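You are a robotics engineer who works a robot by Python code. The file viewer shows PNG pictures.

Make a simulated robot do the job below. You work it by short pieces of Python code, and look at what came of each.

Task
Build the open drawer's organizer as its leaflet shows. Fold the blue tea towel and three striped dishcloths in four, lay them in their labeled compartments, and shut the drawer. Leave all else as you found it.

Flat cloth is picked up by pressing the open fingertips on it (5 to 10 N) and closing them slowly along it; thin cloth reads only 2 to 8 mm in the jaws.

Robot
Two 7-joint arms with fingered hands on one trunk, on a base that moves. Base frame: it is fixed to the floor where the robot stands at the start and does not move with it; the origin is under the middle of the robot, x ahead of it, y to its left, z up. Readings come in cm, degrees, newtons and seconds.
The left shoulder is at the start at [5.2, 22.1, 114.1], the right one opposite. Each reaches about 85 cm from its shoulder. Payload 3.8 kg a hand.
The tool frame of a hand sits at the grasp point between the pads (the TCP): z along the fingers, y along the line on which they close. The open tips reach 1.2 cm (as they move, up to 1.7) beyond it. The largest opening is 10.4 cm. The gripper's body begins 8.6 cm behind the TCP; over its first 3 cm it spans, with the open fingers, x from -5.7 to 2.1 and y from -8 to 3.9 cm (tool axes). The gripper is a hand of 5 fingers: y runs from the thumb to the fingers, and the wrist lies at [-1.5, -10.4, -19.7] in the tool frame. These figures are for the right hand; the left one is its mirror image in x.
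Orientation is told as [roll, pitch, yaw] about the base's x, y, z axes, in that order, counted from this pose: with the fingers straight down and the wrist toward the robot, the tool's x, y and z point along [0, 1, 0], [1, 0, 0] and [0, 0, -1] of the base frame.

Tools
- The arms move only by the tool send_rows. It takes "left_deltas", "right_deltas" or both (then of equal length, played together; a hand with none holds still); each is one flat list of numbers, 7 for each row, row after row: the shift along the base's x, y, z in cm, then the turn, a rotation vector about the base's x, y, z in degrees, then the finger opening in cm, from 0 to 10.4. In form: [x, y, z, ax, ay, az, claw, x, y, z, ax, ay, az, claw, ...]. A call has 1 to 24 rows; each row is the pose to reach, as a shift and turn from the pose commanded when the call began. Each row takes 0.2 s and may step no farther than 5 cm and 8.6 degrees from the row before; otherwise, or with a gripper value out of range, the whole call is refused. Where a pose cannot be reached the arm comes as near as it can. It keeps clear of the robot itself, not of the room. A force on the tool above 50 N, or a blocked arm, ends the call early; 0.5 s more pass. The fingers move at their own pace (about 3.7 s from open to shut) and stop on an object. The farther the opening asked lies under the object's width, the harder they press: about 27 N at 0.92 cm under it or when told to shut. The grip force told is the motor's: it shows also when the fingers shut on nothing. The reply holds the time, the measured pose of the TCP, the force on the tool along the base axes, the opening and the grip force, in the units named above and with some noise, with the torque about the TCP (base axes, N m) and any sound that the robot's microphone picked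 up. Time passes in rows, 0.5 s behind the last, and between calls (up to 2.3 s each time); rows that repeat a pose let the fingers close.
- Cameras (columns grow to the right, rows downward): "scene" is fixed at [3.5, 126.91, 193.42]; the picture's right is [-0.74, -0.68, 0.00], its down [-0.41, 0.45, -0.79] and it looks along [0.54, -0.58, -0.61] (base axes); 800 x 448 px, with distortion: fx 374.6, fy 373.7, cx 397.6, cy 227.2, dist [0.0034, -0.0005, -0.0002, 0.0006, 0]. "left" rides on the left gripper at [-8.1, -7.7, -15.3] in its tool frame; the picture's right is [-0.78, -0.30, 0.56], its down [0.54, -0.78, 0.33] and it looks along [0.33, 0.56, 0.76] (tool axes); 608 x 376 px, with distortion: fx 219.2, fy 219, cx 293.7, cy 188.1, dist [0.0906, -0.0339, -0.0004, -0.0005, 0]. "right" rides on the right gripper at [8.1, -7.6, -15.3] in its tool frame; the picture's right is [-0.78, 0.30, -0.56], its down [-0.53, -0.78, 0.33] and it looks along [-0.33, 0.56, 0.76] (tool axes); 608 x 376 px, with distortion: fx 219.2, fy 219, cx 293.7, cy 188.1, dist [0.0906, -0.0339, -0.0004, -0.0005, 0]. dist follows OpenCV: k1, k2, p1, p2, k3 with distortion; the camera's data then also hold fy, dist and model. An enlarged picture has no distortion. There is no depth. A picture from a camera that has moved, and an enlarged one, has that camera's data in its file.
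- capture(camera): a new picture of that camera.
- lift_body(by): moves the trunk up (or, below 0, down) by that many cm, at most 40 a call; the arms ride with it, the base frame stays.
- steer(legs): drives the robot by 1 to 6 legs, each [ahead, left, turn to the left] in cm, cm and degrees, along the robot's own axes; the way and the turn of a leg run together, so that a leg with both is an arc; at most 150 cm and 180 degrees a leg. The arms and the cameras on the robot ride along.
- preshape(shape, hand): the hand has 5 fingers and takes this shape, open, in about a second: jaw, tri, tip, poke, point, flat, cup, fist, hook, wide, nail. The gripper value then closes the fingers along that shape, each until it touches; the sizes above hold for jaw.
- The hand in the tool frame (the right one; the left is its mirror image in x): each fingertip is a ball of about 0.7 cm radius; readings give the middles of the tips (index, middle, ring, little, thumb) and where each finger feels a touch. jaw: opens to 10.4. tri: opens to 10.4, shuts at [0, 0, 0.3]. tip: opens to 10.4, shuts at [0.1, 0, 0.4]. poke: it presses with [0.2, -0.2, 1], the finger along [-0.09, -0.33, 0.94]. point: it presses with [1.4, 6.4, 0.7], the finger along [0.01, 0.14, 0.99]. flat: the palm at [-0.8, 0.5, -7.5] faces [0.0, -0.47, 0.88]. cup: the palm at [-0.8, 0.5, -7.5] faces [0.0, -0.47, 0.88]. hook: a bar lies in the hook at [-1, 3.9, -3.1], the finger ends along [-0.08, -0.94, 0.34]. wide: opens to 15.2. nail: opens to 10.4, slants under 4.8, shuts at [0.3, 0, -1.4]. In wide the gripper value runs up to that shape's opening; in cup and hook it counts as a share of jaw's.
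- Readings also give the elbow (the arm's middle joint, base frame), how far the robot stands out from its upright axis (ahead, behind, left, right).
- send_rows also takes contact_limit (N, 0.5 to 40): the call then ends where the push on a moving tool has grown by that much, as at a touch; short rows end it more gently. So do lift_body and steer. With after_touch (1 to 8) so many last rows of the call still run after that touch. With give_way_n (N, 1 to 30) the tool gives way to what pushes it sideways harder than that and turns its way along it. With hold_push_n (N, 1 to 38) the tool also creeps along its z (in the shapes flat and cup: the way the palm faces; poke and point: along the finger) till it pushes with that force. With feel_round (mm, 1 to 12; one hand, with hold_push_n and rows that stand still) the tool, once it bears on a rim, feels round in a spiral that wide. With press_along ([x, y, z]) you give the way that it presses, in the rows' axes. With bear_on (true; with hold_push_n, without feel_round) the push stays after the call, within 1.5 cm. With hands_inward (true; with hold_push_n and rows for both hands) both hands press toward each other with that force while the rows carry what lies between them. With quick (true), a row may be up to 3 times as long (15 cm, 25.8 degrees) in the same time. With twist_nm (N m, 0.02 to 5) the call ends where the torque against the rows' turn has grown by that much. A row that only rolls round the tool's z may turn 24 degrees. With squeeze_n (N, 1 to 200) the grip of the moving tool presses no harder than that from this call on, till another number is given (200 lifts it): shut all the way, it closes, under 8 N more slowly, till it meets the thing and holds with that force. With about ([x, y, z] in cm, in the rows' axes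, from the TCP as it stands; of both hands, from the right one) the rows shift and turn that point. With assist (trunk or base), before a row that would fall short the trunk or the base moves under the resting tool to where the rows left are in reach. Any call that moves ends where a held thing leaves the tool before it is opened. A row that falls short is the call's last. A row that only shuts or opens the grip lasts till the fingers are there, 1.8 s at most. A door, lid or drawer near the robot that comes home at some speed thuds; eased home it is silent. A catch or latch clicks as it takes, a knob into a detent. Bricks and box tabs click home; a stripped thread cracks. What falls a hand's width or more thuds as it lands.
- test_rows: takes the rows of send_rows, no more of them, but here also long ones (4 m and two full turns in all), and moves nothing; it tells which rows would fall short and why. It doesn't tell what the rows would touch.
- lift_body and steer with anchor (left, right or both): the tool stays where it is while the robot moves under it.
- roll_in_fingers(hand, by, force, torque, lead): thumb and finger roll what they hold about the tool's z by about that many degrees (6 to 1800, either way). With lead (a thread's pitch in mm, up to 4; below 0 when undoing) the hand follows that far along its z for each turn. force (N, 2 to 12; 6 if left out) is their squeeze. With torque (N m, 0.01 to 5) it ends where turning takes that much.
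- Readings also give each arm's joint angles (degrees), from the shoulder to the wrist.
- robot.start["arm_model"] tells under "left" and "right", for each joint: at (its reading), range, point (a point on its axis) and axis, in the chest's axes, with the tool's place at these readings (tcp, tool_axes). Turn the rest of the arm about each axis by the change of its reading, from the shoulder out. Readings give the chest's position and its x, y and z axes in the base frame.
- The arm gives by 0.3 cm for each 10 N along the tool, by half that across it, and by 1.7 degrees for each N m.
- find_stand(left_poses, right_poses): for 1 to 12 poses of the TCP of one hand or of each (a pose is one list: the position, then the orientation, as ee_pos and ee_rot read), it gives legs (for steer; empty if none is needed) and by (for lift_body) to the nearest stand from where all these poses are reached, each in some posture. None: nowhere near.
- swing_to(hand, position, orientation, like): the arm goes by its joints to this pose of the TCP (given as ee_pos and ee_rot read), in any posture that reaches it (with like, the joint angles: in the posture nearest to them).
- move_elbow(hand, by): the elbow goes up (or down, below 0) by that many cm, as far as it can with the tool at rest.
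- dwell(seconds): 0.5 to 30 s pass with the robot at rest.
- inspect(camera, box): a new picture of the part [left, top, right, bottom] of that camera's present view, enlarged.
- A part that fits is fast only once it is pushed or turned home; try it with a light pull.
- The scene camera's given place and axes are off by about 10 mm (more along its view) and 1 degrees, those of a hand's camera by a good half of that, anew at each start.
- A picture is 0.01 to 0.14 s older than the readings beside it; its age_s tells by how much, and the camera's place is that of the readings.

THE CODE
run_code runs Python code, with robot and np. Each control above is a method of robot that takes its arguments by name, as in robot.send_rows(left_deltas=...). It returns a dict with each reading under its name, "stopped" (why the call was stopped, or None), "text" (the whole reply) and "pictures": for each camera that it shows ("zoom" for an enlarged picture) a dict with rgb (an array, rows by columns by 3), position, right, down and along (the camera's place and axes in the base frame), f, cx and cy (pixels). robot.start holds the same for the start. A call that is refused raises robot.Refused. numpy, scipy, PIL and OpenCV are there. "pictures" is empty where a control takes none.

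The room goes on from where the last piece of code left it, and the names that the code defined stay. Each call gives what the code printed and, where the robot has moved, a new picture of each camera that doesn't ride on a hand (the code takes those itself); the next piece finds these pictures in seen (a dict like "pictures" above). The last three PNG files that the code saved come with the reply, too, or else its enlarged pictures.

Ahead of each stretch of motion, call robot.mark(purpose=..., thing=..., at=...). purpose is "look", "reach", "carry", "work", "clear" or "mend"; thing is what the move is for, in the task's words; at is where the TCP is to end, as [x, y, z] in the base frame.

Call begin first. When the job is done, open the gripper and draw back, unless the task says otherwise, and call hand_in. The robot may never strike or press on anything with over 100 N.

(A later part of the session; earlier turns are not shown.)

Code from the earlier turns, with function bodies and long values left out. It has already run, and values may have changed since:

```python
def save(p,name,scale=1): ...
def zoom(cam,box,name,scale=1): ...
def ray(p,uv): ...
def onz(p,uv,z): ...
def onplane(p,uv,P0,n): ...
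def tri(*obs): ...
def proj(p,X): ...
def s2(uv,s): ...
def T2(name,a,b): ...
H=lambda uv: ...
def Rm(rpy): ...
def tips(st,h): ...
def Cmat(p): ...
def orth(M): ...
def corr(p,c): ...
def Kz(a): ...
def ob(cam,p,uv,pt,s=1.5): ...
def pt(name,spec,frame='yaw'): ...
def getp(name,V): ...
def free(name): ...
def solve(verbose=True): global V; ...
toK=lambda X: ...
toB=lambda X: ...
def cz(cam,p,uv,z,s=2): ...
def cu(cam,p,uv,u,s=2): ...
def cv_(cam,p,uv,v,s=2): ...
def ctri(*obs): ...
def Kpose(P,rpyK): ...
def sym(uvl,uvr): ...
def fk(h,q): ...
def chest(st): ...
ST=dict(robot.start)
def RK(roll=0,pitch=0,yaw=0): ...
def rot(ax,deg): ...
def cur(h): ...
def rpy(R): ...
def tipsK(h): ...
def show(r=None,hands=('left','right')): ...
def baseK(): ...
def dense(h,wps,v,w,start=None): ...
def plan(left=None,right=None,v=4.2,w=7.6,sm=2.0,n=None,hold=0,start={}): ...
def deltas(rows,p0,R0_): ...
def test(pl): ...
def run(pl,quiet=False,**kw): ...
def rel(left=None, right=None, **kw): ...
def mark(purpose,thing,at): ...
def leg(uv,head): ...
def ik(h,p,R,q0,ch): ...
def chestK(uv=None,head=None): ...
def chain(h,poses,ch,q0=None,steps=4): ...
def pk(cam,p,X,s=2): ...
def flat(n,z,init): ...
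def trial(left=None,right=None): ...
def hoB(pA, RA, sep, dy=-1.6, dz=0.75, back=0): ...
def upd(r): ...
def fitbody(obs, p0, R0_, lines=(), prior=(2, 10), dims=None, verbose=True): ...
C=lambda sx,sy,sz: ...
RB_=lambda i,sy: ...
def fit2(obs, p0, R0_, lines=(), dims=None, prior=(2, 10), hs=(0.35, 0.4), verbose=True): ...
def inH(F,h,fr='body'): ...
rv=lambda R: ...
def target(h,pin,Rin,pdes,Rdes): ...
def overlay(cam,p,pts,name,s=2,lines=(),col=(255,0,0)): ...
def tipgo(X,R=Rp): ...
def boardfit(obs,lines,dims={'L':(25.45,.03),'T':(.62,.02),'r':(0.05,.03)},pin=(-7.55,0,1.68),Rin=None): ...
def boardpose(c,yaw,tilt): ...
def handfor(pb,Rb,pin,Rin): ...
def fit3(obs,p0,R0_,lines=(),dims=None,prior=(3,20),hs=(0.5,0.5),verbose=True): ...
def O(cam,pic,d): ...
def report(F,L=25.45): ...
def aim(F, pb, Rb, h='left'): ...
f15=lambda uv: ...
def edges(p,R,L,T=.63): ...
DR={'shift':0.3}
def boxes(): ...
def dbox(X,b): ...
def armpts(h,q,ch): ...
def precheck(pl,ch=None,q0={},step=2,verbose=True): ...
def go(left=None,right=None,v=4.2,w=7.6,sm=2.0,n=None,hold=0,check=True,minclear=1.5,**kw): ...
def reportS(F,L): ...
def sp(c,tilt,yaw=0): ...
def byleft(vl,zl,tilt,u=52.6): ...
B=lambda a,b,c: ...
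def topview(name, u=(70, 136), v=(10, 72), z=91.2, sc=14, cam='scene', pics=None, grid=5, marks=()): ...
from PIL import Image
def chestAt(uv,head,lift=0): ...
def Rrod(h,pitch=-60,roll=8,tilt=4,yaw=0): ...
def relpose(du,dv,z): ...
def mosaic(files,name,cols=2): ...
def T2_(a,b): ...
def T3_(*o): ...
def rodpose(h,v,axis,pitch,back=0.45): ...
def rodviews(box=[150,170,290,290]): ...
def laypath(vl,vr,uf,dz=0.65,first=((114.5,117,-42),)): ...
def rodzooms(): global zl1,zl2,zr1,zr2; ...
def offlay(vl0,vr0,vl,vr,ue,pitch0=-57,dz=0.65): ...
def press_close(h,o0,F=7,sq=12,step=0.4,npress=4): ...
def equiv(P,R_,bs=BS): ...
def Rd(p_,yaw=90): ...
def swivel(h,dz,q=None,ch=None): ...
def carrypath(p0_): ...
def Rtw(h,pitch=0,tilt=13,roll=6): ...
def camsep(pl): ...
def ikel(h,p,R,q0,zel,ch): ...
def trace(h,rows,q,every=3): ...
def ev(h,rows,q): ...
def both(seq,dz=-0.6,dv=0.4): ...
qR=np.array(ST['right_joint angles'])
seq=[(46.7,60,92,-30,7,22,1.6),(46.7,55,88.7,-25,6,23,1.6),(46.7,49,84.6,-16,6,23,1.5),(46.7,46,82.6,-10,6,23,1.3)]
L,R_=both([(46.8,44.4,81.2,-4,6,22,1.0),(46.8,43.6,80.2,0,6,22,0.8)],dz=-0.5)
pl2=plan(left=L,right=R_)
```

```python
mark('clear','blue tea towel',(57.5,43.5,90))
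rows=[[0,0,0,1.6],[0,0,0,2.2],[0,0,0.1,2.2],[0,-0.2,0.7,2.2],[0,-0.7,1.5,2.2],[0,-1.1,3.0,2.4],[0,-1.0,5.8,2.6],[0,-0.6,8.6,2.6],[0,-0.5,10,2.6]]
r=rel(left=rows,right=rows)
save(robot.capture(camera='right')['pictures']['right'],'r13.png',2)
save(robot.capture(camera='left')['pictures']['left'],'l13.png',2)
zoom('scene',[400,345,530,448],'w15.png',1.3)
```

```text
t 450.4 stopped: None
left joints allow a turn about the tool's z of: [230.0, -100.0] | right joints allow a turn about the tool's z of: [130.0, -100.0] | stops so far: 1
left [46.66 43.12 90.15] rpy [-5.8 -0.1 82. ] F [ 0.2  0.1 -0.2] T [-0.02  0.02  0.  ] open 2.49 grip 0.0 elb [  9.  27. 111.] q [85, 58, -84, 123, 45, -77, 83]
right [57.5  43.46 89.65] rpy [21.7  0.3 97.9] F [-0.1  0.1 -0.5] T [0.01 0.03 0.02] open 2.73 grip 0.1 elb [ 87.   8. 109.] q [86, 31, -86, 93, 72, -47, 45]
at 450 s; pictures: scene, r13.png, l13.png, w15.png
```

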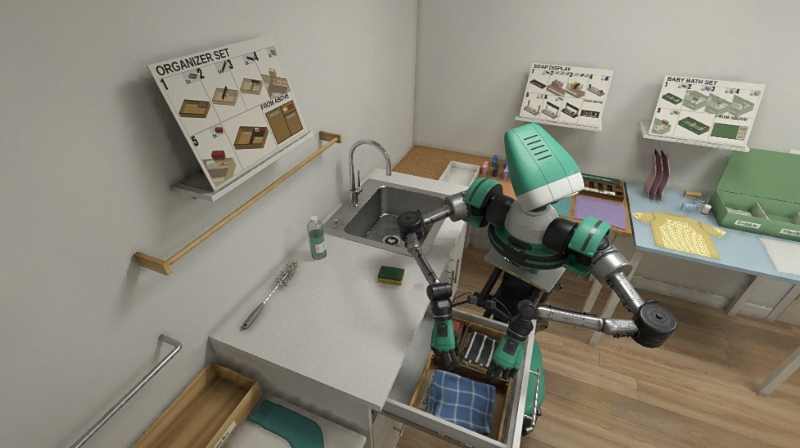

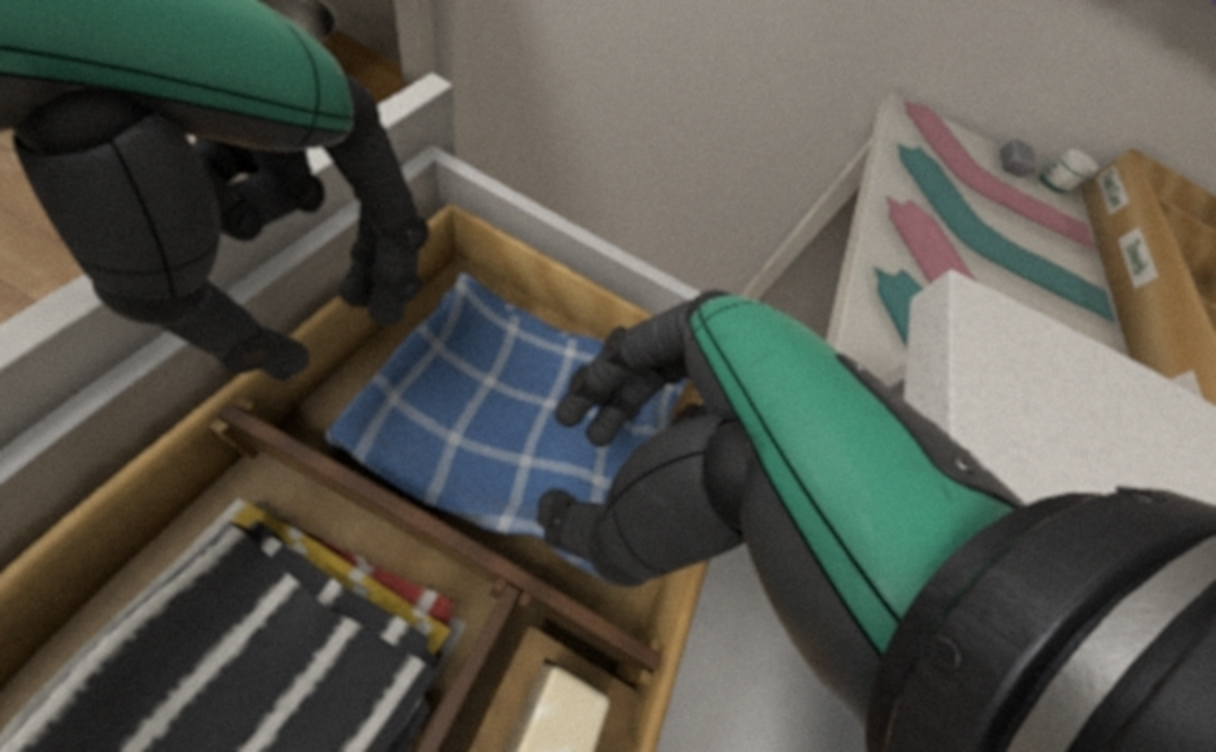

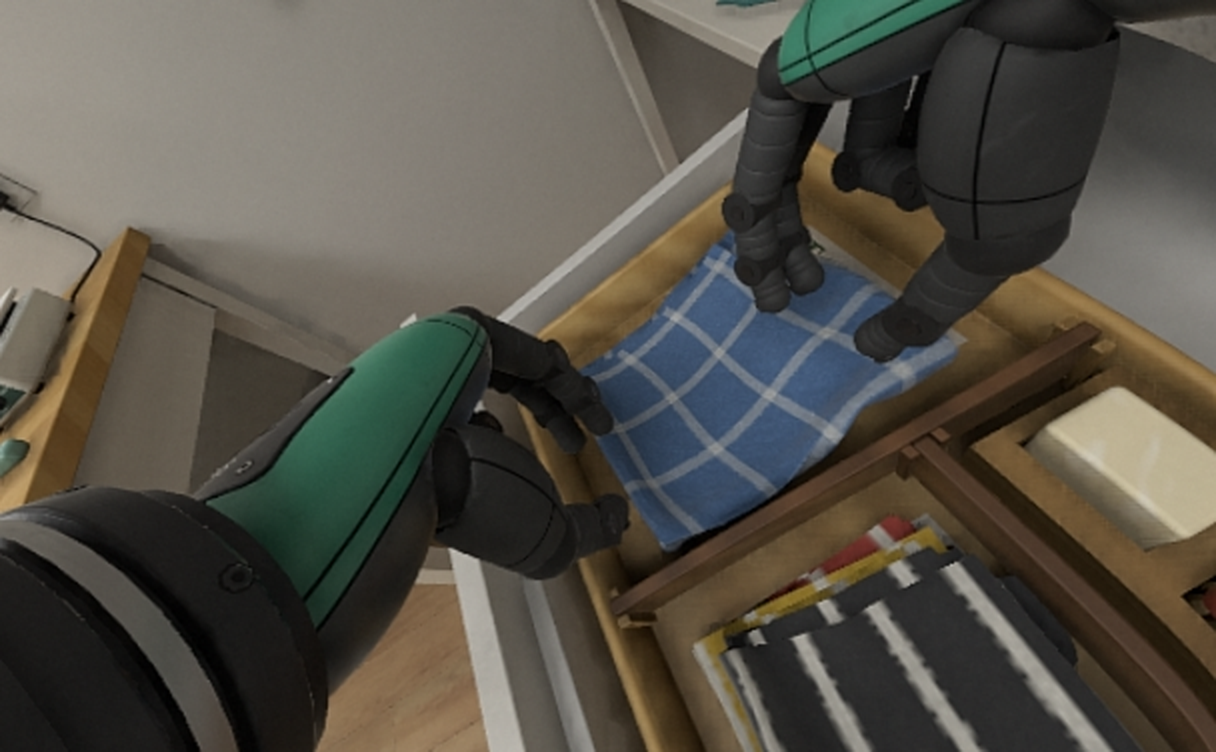

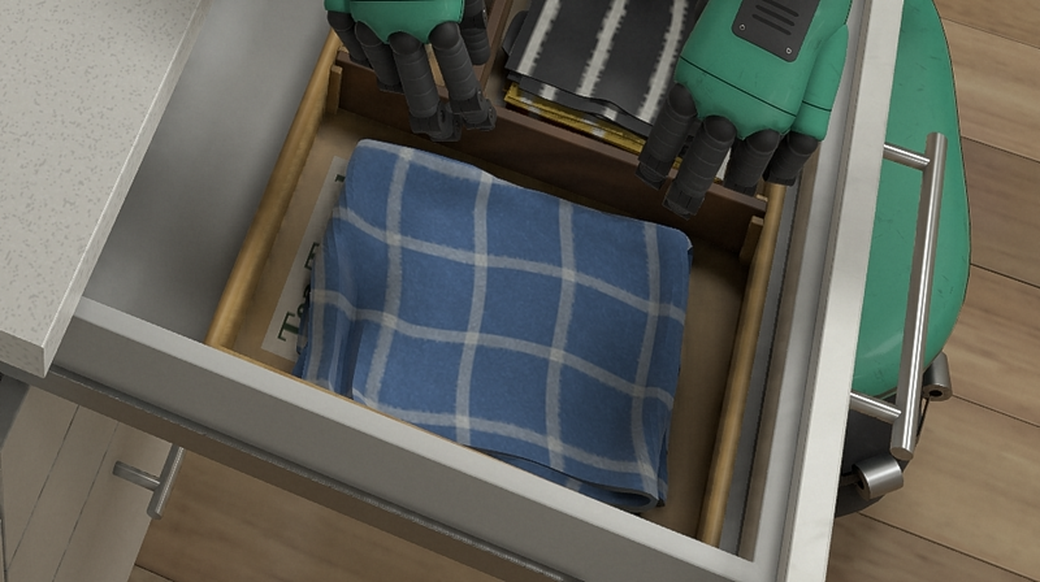

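```python
topview('t7.png',u=(36,72),v=(16,64),z=78.6,cam='scene',sc=20)
zoom('scene',[415,375,455,415],'w16.png',1)
zoom('left',[270,90,510,300],'l14.png',1.3)
```

```text
at 450 s; pictures: t7.png, w16.png, l14.png
```

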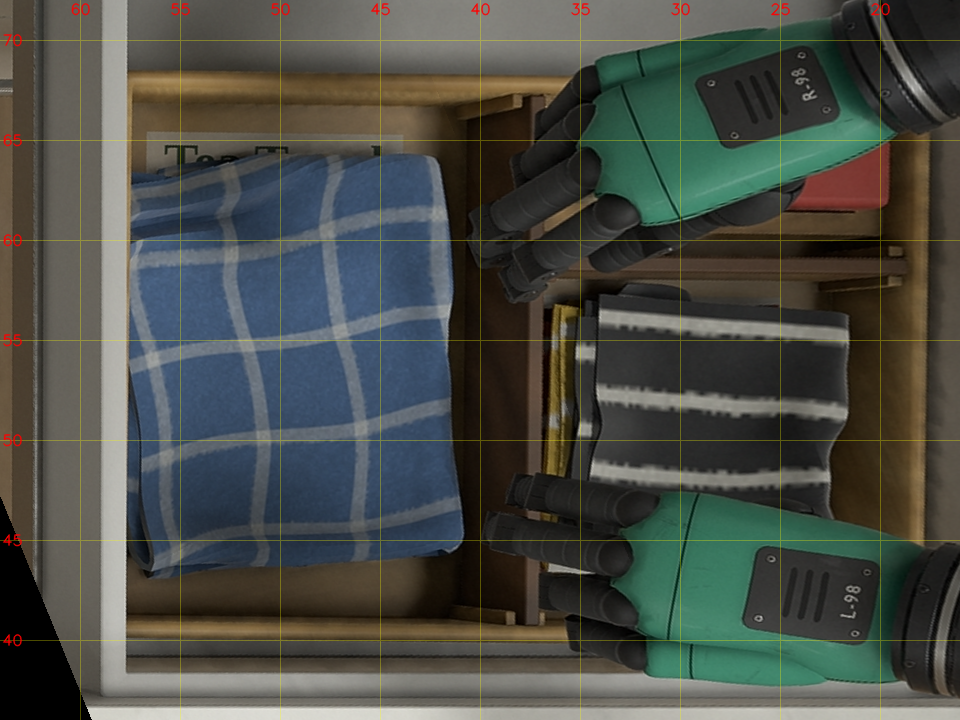

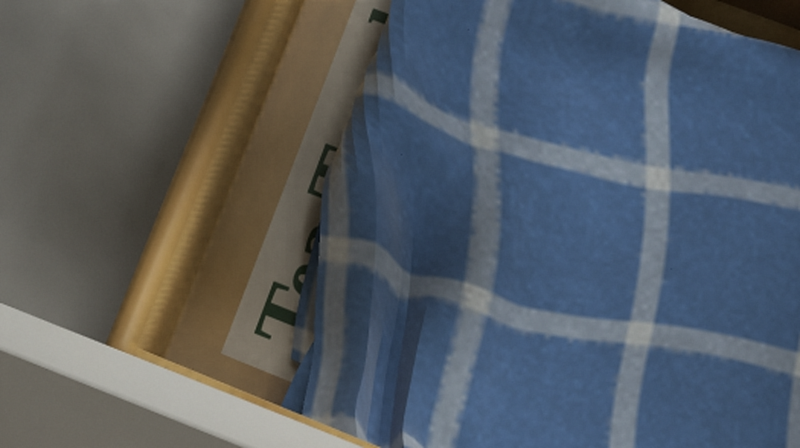

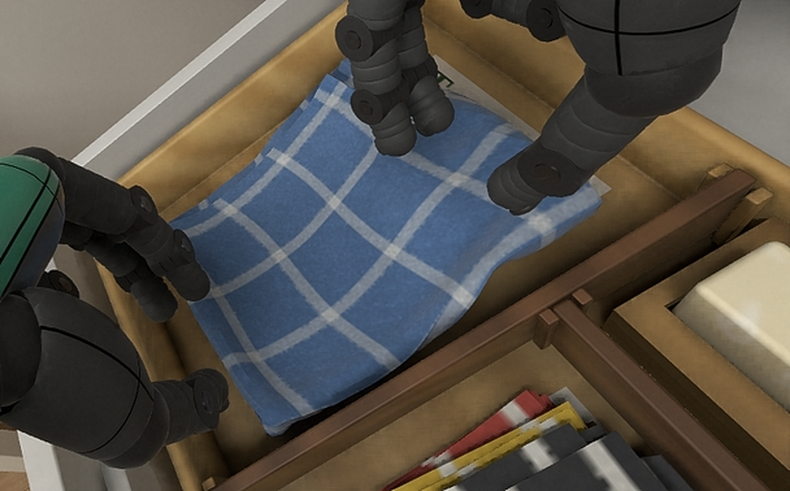

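```python
topview('t8.png',u=(40,68),v=(38,62),z=78.6,cam='left',sc=26)
topview('t9.png',u=(40,68),v=(38,62),z=78.6,cam='scene',sc=26)
topview('t10.png',u=(40,68),v=(38,62),z=78.6,cam='right',sc=26)
im=np.concatenate([np.array(Image.open(f)) for f in ('t8.png','t9.png','t10.png')],1); Image.fromarray(im).save('t11.jpg')
Image.fromarray(im).resize((1500,int(im.shape[0]*1500/im.shape[1]))).save('t11.png')
for c in ('left','right','scene'): print(c,toK(robot.capture(camera=c)['pictures'][c]['position']).round(1))
```

```text
left [ 52.   34.6 106.1]
right [ 56.6  35.6 106.9]
scene [ 50.2 116.6 193.4]
at 450 s; pictures: t9.png, t10.png, t11.png
```

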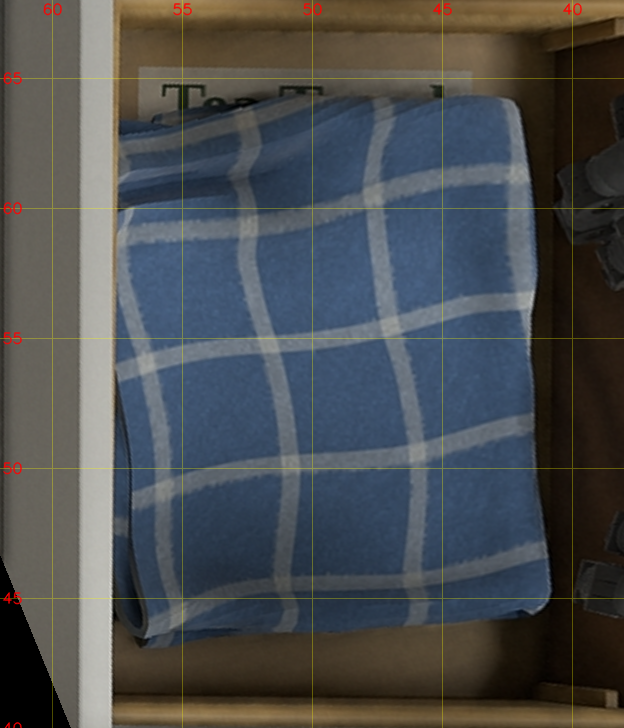

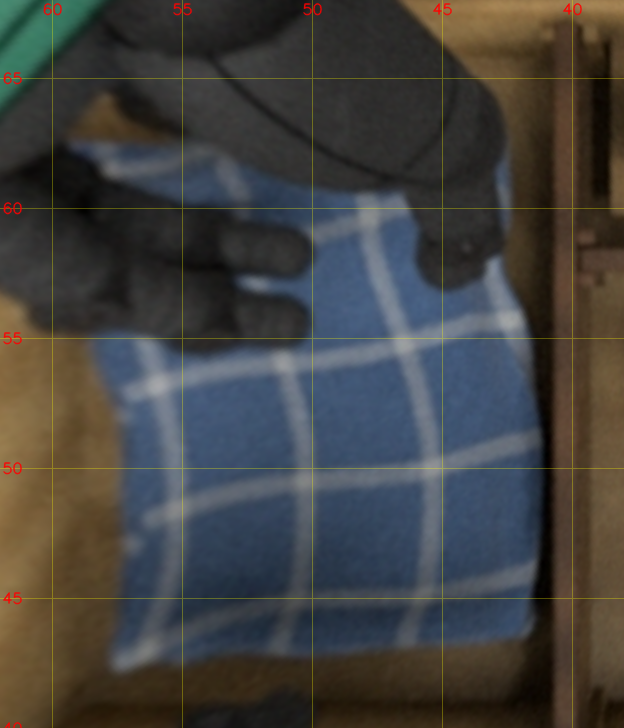

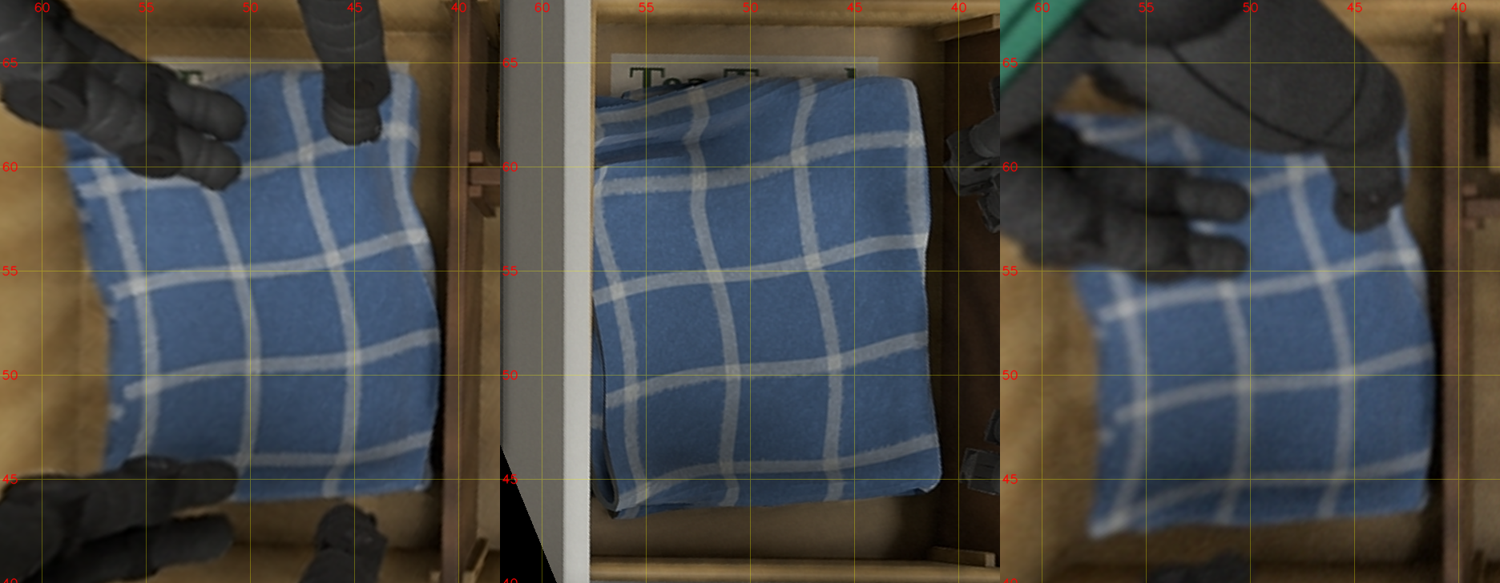

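```python
RP=RK(0,-45,30)
wl=[((43,43,96),Rtw('left',-5,4,8),2.0,3.0),((30,41.5,95),RK(0,-25,58),1.4),((25,40,87),RK(0,-40,38),1.2),((26.8,40,79.3),RP,1.2,3.0)]
wr=[((60,42,97),Rtw('right',-3,18,6),4,3.0),((78,32,107),Rtw('right',-8,5,0),7)]
pl=plan(left=wl,right=wr); c,qq=precheck(pl); print(test(pl),camsep(pl))
ch=chestK()
q=qq['left']
for u in (30,40,50,60,68,73):
    q,e,el=ik('left',np.array([u,40,79.3]),RP,q,ch); A=armpts('left',q,ch); print(u,q.round(0),round(e,2),el.round(0),A['wrist'][0].round(0),A['cam'][0].round(0))
trial(left=[(x[0],x[1],2) for x in wl]+[((u,40,79.3),RP,1.2) for u in (40,55,73)])
p=zoom('scene',[505,360,560,430],'w17.png',1)
```

```text
pre left clear (6.5, 'palm', 'handle', 14) joint margin (1, 4, 6) err 0.0 end elbow [ -2.  13. 112.] [  94.   92. -139.  102.   43.   47.   19.]
 pre right clear (8.8, 'palm', 'counter', 0) joint margin (23, 4, 14) err 0.0 end elbow [ 96.  -9. 116.] [102.  70. -75. 121.  80. -65.  36.]
15 rows: every row is in reach
True [5.3, 6.3, 8.2, 11.5, 16.6, 22.6, 29.1, 35.4, 41.6, 47.9, 53.7, 58.4, 62.1, 64.9, 66.0]
30 [  94.   89. -139.  105.   50.   45.   13.] 0.0 [ -2.  15. 112.] [11. 31. 86.] [20. 25. 85.]
40 [  88.   76. -133.  111.   75.   40.   -9.] 0.0 [  2.  20. 111.] [21. 31. 86.] [30. 25. 85.]
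50 [  84.   60. -127.  111.   99.   40.  -29.] 0.0 [  8.  26. 109.] [31. 31. 86.] [40. 25. 85.]
60 [  83.   43. -122.  104.  118.   42.  -41.] 0.0 [ 15.  29. 107.] [41. 31. 86.] [50. 25. 85.]
68 [  81.   30. -119.   95.  128.   42.  -46.] 0.0 [ 22.  31. 105.] [49. 31. 86.] [58. 25. 85.]
73 [  80.   21. -117.   87.  133.   41.  -48.] 0.0 [ 27.  30. 104.] [54. 31. 86.] [63. 25. 85.]
every row is in reach
at 450 s; pictures: scene, w17.png
```

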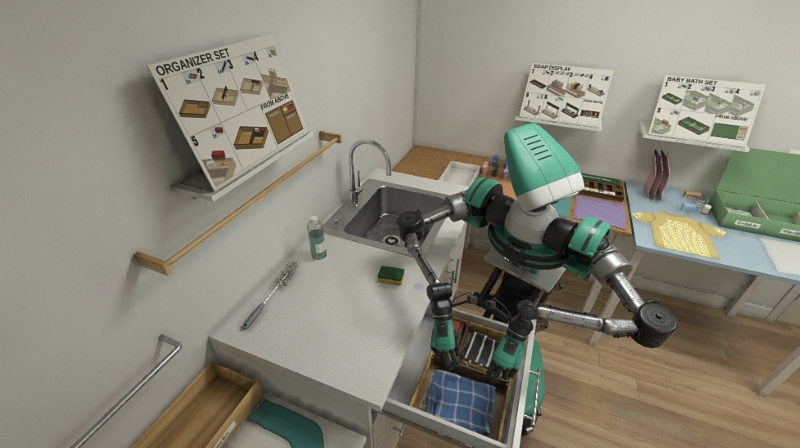

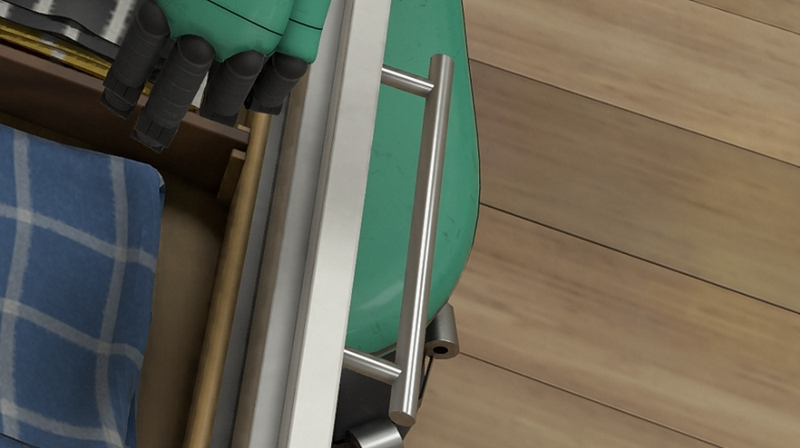

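```python
qL=np.array(ST['left_joint angles'])
def trace(h,rows,q,every=2):
    for i,(p,R,o) in enumerate(rows):
        q,e,el=ik(h,p,R,q,ch)
        if i%every==0 or i==len(rows)-1: print(i,p.round(0),el.round(0),q.round(0),round(e,2))
    return q
for yaw,V,pt in [(50,45.5,-45),(55,45.5,-35)]:
    RP=RK(0,pt,yaw)
    wl=[((44,45,95.5),Rtw('left',-3,4,8),2.0,3.0),((31,49,94),RK(0,-14,72),1.4),((26,48,86),RK(0,pt+12,yaw+8),1.2),((26.8,V,79.3),RP,1.2,3.0),((72,V,79.3),RP,1.2,4)]
    pl=plan(left=wl); print(yaw,V,pt); trace('left',pl['left'],qL)
```

```text
50 45.5 -45
0 [46. 43. 91.] [  9.  27. 111.] [ 86.  58. -84. 123.  46. -77.  82.] 0.0
2 [44. 45. 94.] [  7.  26. 112.] [ 89.  63. -82. 125.  49. -78.  77.] 0.0
4 [37. 47. 95.] [  2.  21. 113.] [ 88.  78. -82. 128.  46. -65.  67.] 0.0
6 [31. 49. 93.] [ -2.  14. 114.] [ 83.  92. -87. 129.  38. -43.  61.] 0.0
8 [27. 48. 88.] [ -3.  10. 114.] [  90.  100. -109.  125.   -6.  -17.   89.] 0.0
10 [26. 47. 83.] [ -3.  10. 111.] [ 115.  100. -147.  115.  -93.  -22.  163.] 0.01
12 [30. 46. 79.] [ -0.  17. 112.] [ 100.   84. -147.  110.  -90.  -45.  164.] 0.0
14 [37. 46. 79.] [  3.  22. 112.] [  96.   71. -143.  112.  -72.  -50.  151.] 0.0
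16 [45. 46. 79.] [  8.  27. 110.] [  92.   58. -137.  112.  -57.  -56.  141.] 0.0
18 [53. 46. 79.] [ 14.  30. 109.] [  89.   45. -132.  108.  -46.  -59.  135.] 0.0
20 [60. 46. 79.] [ 21.  31. 107.] [  87.   32. -127.  100.  -36.  -61.  131.] 0.0
22 [68. 46. 79.] [ 27.  31. 106.] [  84.   20. -122.   89.  -29.  -60.  128.] 0.0
24 [72. 46. 79.] [ 30.  30. 105.] [  83.   13. -121.   82.  -26.  -58.  127.] 0.0
55 45.5 -35
0 [46. 43. 91.] [  9.  27. 111.] [ 86.  58. -84. 123.  46. -77.  82.] 0.0
2 [44. 45. 95.] [  7.  26. 112.] [ 89.  63. -82. 125.  49. -78.  77.] 0.0
4 [37. 47. 95.] [  2.  21. 113.] [ 88.  78. -82. 128.  46. -65.  67.] 0.0
6 [30. 49. 92.] [ -2.  14. 114.] [ 83.  92. -87. 128.  39. -43.  60.] 0.0
8 [27. 48. 86.] [ -3.  11. 114.] [  84.   98. -105.  124.    2.  -19.   82.] 0.0
10 [27. 46. 81.] [ -3.  12. 113.] [  93.   95. -129.  118.  -69.  -23.  144.] 0.0
12 [33. 46. 79.] [ -0.  18. 112.] [  91.   83. -131.  118.  -60.  -34.  137.] 0.0
14 [41. 46. 79.] [  4.  23. 111.] [  90.   69. -129.  118.  -44.  -44.  127.] 0.0
16 [49. 46. 79.] [ 10.  28. 110.] [  89.   55. -126.  115.  -32.  -52.  122.] 0.0
18 [57. 46. 79.] [ 17.  30. 108.] [  87.   40. -122.  108.  -22.  -57.  118.] 0.0
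20 [64. 46. 79.] [ 24.  31. 107.] [  86.   27. -118.   97.  -15.  -58.  116.] 0.0
22 [71. 46. 79.] [ 30.  31. 106.] [  84.   15. -115.   85.  -10.  -57.  113.] 0.0
23 [72. 46. 79.] [ 31.  30. 106.] [  84.   13. -115.   83.   -9.  -57.  113.] 0.0
at 450 s; pictures: none, as the robot has not moved
```

```python
for pt,tilt,roll,V in [(0,22,20,44),(-8,20,25,44),(0,25,10,43)]:
    RP=Rtw('left',pt,tilt,roll)
    wl=[((44,44.5,95.5),Rtw('left',0,6,8),2.0,3.0),((31,46,94),Rtw('left',0,14,12),1.4),((26.5,45.5,86),RP,1.2),((27.3,V,79.3),RP,1.2,3.0),((72,V,79.3),RP,1.2,4)]
    pl=plan(left=wl); print(pt,tilt,roll,V,RP.round(2).tolist()); trace('left',pl['left'],qL,3)
```

```text
0 22 20 44 [[-0.87, 0.34, 0.35], [0.32, 0.94, -0.13], [-0.37, 0.0, -0.93]]
0 [46. 43. 91.] [  9.  27. 111.] [ 86.  58. -84. 123.  47. -77.  82.] 0.0
3 [40. 45. 95.] [  4.  23. 113.] [ 88.  72. -80. 126.  57. -70.  71.] 0.0
6 [29. 46. 91.] [ -2.  14. 114.] [ 83.  94. -84. 122.  75. -43.  44.] 0.0
9 [27. 44. 82.] [ -2.  14. 114.] [ 76.  93. -94. 113.  88. -23.  23.] 0.0
12 [36. 44. 79.] [  1.  19. 111.] [ 73.  80. -93. 115.  56. -26.  58.] 0.0
15 [48. 44. 79.] [  7.  25. 107.] [ 72.  61. -89. 111.  41. -38.  77.] 0.0
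18 [60. 44. 79.] [ 17.  29. 104.] [ 73.  40. -88.  99.  38. -47.  83.] 0.0
21 [71. 44. 79.] [ 28.  30. 103.] [ 75.  19. -88.  80.  38. -49.  83.] 0.0
22 [72. 44. 79.] [ 29.  30. 103.] [ 75.  17. -88.  78.  38. -49.  83.] 0.0
-8 20 25 44 [[-0.85, 0.42, 0.31], [0.44, 0.9, -0.01], [-0.28, 0.13, -0.95]]
0 [46. 43. 91.] [  9.  27. 111.] [ 86.  58. -84. 123.  47. -77.  82.] 0.0
3 [40. 45. 95.] [  4.  23. 113.] [ 88.  72. -80. 126.  57. -70.  71.] 0.0
6 [29. 46. 91.] [ -2.  13. 115.] [ 83.  95. -85. 123.  72. -41.  43.] 0.0
9 [27. 44. 82.] [ -2.  13. 114.] [ 75.  95. -96. 116.  79. -16.  22.] 0.0
12 [36. 44. 79.] [  0.  18. 111.] [ 71.  82. -94. 117.  39. -23.  65.] 0.0
15 [48. 44. 79.] [  7.  25. 107.] [ 70.  62. -90. 114.  29. -38.  78.] 0.0
18 [60. 44. 79.] [ 17.  29. 104.] [ 72.  40. -88. 101.  27. -47.  82.] 0.0
21 [71. 44. 79.] [ 27.  30. 103.] [ 74.  20. -88.  83.  28. -49.  81.] 0.0
22 [72. 44. 79.] [ 28.  30. 103.] [ 74.  17. -88.  80.  29. -49.  81.] 0.0
0 25 10 43 [[-0.89, 0.17, 0.42], [0.16, 0.98, -0.07], [-0.42, 0.0, -0.91]]
0 [46. 43. 91.] [  9.  27. 111.] [ 86.  58. -84. 123.  47. -77.  82.] 0.0
3 [40. 45. 95.] [  4.  23. 113.] [ 88.  72. -80. 126.  57. -70.  71.] 0.0
6 [29. 46. 91.] [ -2.  13. 115.] [ 83.  95. -85. 123.  71. -42.  50.] 0.0
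9 [27. 44. 82.] [ -3.  13. 114.] [ 75.  96. -96. 118.  67. -20.  52.] 0.0
12 [36. 43. 79.] [  0.  18. 111.] [ 74.  83. -97. 120.  36. -28.  85.] 0.0
15 [48. 43. 79.] [  7.  25. 107.] [ 73.  62. -93. 116.  29. -43.  98.] 0.0
18 [60. 43. 79.] [ 17.  29. 104.] [ 74.  40. -92. 103.  28. -52. 102.] 0.0
21 [71. 43. 79.] [ 28.  30. 103.] [ 75.  19. -91.  84.  30. -54. 101.] 0.0
22 [72. 43. 79.] [ 29.  30. 103.] [ 76.  17. -91.  82.  31. -54. 101.] 0.0
at 450 s; pictures: none, as the robot has not moved
```

```python
RP=Rtw('left',0,24,21); V=44
wl=[((44,44.5,95.5),Rtw('left',0,6,8),2.0,3.0),((31,46,94),Rtw('left',0,14,12),1.4),((26.5,45.5,86),RP,1.2),((27.5,V,79.1),RP,1.2,3.0)]
wr=[((60,42,97),Rtw('right',-3,18,6),4,3.0),((78,32,107),Rtw('right',-8,5,0),7)]
mark('reach','drawer',(27.5,V,79.1))
r=go(left=wl,right=wr)
zoom('scene',[400,300,580,448],'w18.png',1.4)
save(robot.capture(camera='left')['pictures']['left'],'l15.png',2)
save(robot.capture(camera='right')['pictures']['right'],'r15.png',2)
print(tipsK('left'))
```

```text
pre left clear (5.0, 'palm', 'handle', 11) joint margin (18, 4, 4) err 0.0 end elbow [ -2.  15. 113.] [ 75.  91. -98. 110.  95. -18.  15.]
 pre right clear (8.8, 'palm', 'counter', 0) joint margin (23, 4, 10) err 0.0 end elbow [ 96.  -9. 116.] [102.  70. -75. 121.  80. -65.  36.]
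12 rows: every row is in reach
t 453.3 stopped: None
left joints allow a turn about the tool's z of: [0.0, 0.0] | right joints allow a turn about the tool's z of: [160.0, -190.0] | stops so far: 1
left [27.53 43.91 79.13] rpy [-24.3   0.4  69. ] F [-0.1  0.   0. ] T [-0.03  0.02 -0.03] open 1.29 grip 0.0 elb [ -2.  15. 113.] q [67, 91, -91, 110, 96, -19, 15]
right [ 78.01  31.91 106.93] rpy [ 5.3 -8.3 90.1] F [-0.1  0.1 -0.4] T [0.   0.   0.01] open 6.75 grip 0.0 elb [ 96.  -9. 116.] q [101, 71, -75, 122, 80, -64, 36]
[[28.8  44.71 79.08]
 [27.4  45.31 78.39]
 [23.02 44.88 83.21]
 [21.7  45.31 83.33]
 [27.19 42.63 78.85]]
at 453 s; pictures: scene, w18.png, l15.png, r15.png
```

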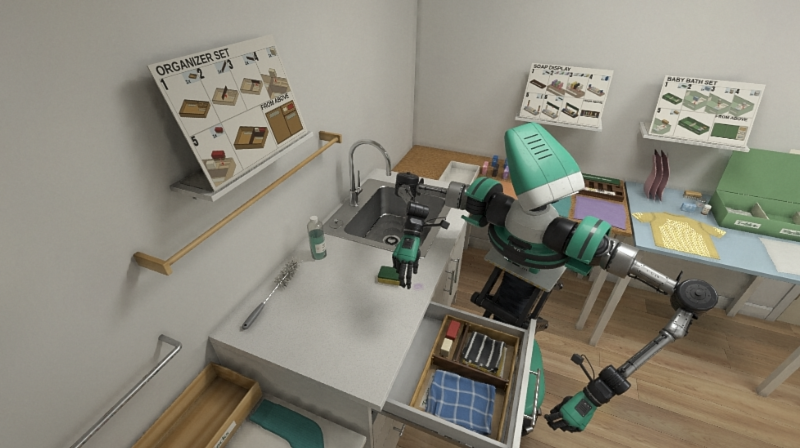

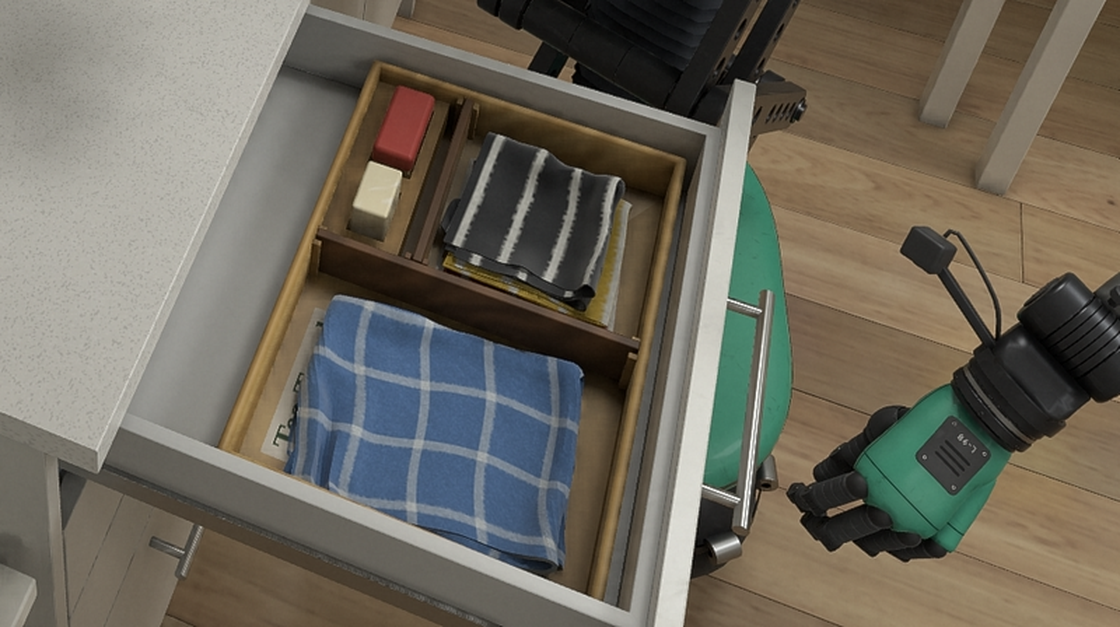

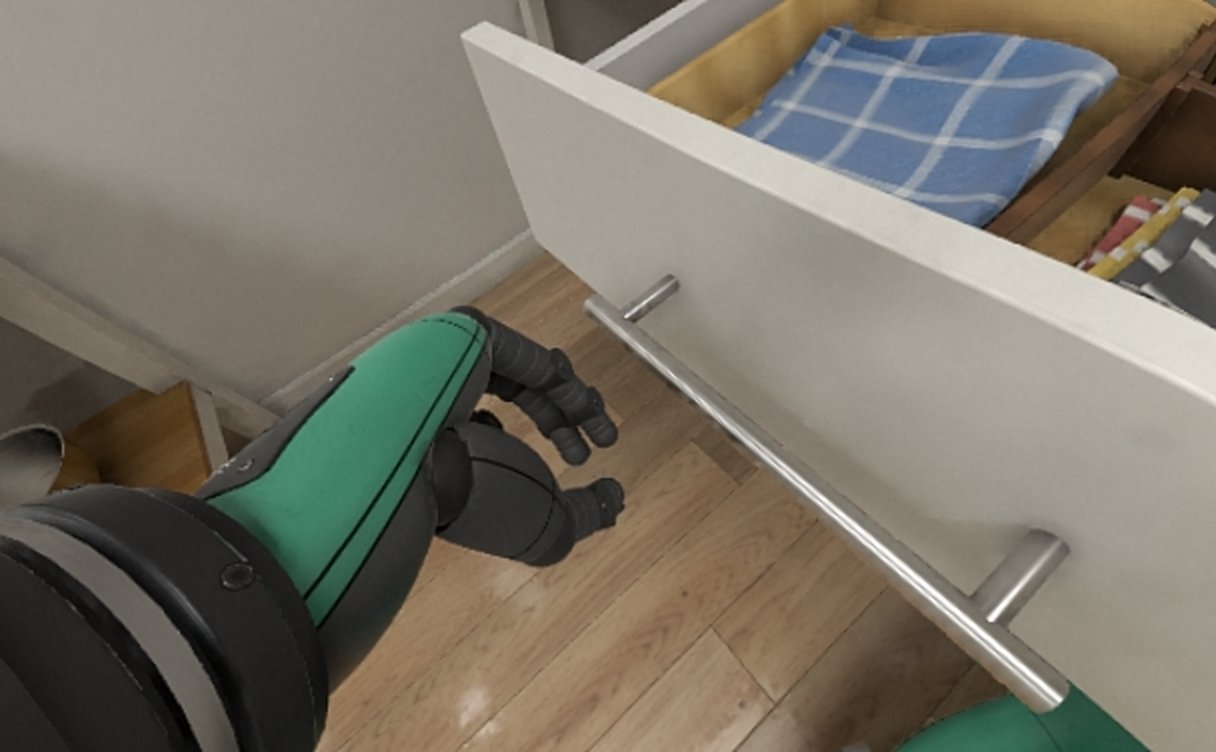

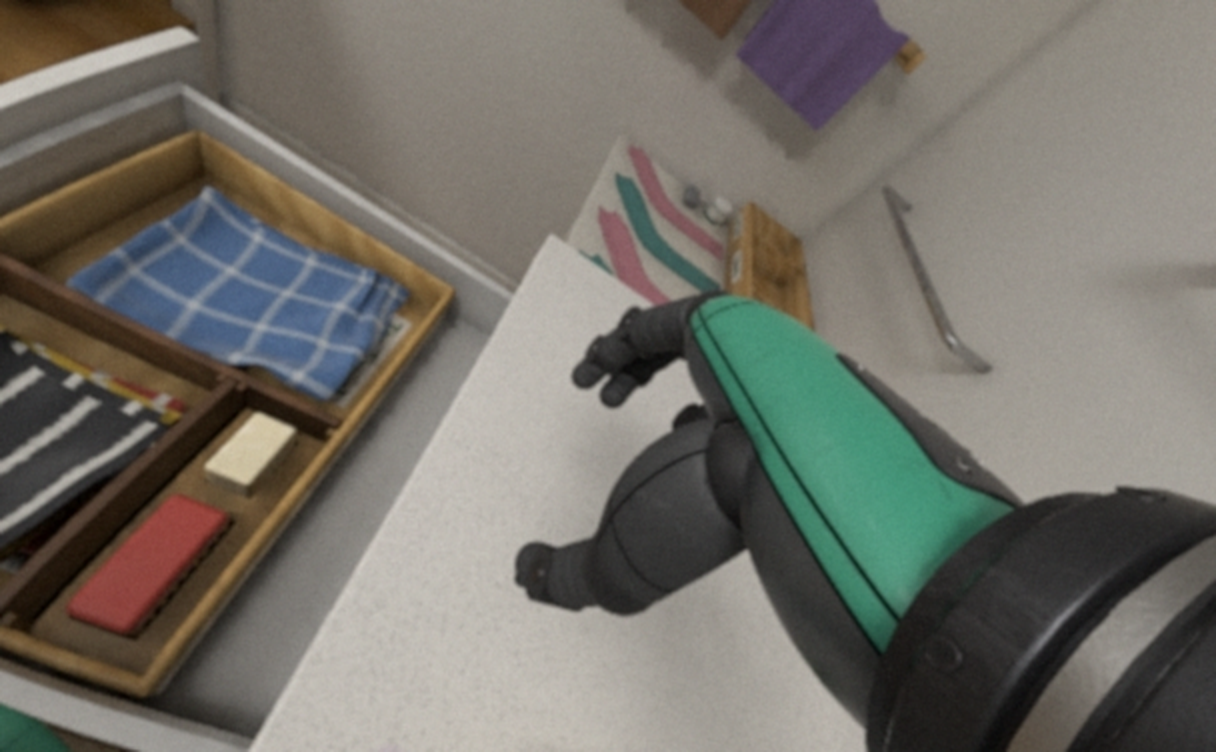

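```python
zoom('scene',[145,32,320,195],'lf1.png',1.6)
zoom('scene',[235,90,312,160],'lf2.png',1.3)
zoom('scene',[430,310,520,378],'w19.png',1.3)
```

```text
at 453 s; pictures: lf1.png, lf2.png, w19.png
```

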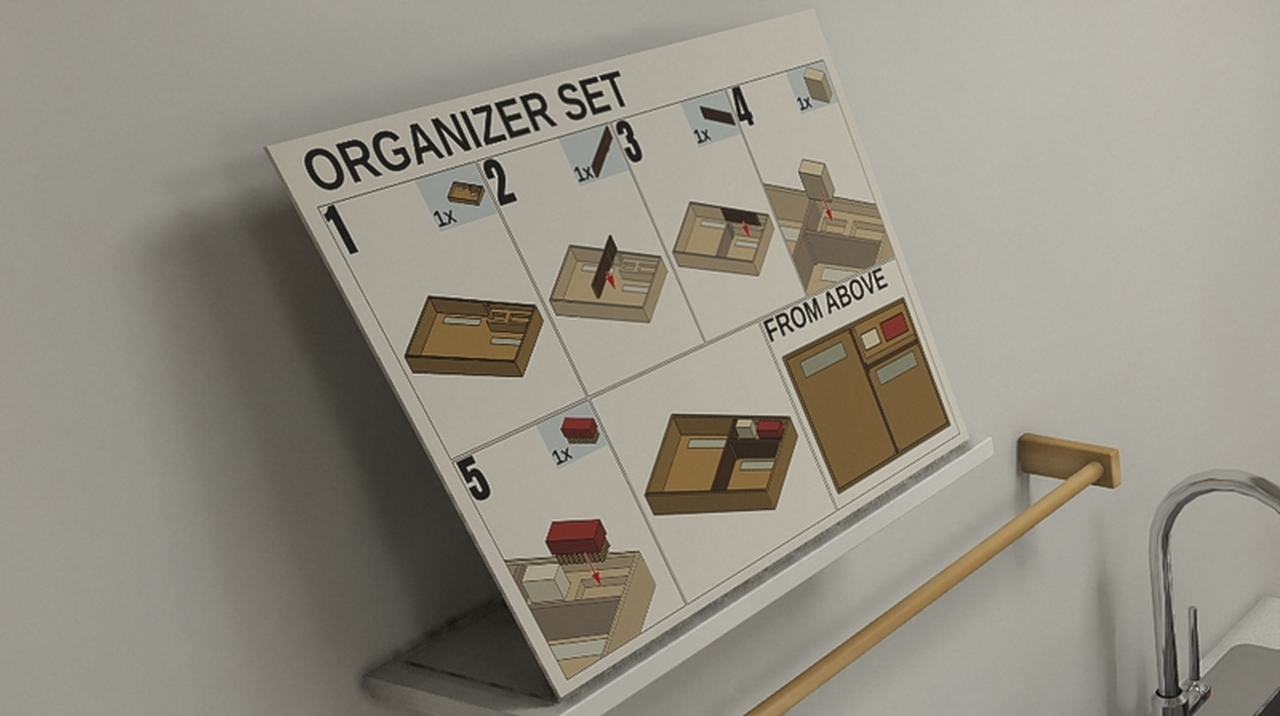

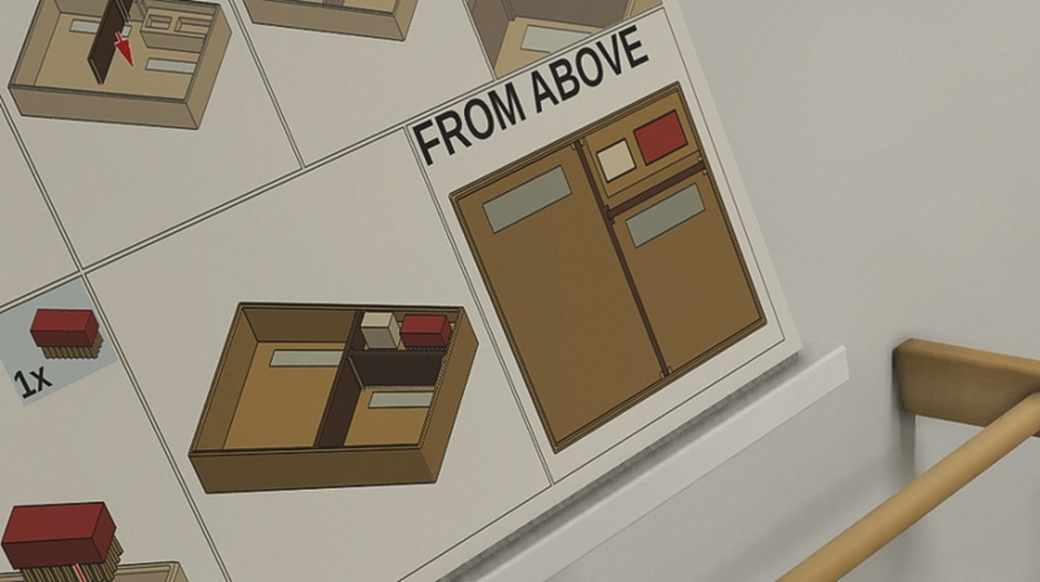

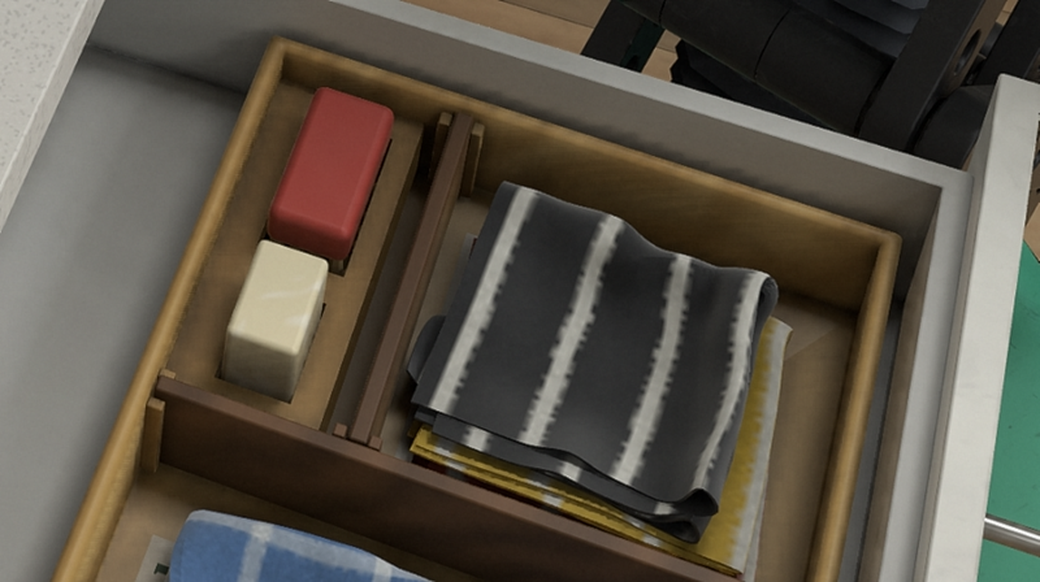

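```python
DR['shift']=5.8
mark('work','drawer',(71.8,V,79.1))
pl=plan(left=[((31.5,V,79.1),RP,1.2,0.9),((36,V,79.1),RP,1.2,1.6),((63,V,79.1),RP,1.2,2.4),((67.5,V,79.1),RP,1.2,1.5)])
assert test(pl); print(len(pl['left']))
r=run(pl)
print([l for l in r['text'].split('\n') if 'touch' in l or 'sound' in l or 'heard' in l])
zoom('scene',[340,280,520,448],'w20.png',1.4)
save(robot.capture(camera='left')['pictures']['left'],'l16.png',2)
```

```text
24 rows: every row is in reach
24
t 458.6 stopped: None
left_touch: [[-1.63, 2.61, -1.13], -, -, -, -] | left joints allow a turn about the tool's z of: [30.0, -100.0] | stops so far: 1
left [67.22 44.08 78.95] rpy [-23.9   0.2  69.4] F [-5.6 -0.3 -0.9] T [-0.04 -0.05  0.07] open 1.23 grip 0.1 elb [ 24.  30. 103.] q [72, 27, -86, 86, 38, -46, 82]
['left_touch: [[-1.63, 2.61, -1.13], -, -, -, -]']
at 459 s; pictures: scene, w20.png, l16.png
```

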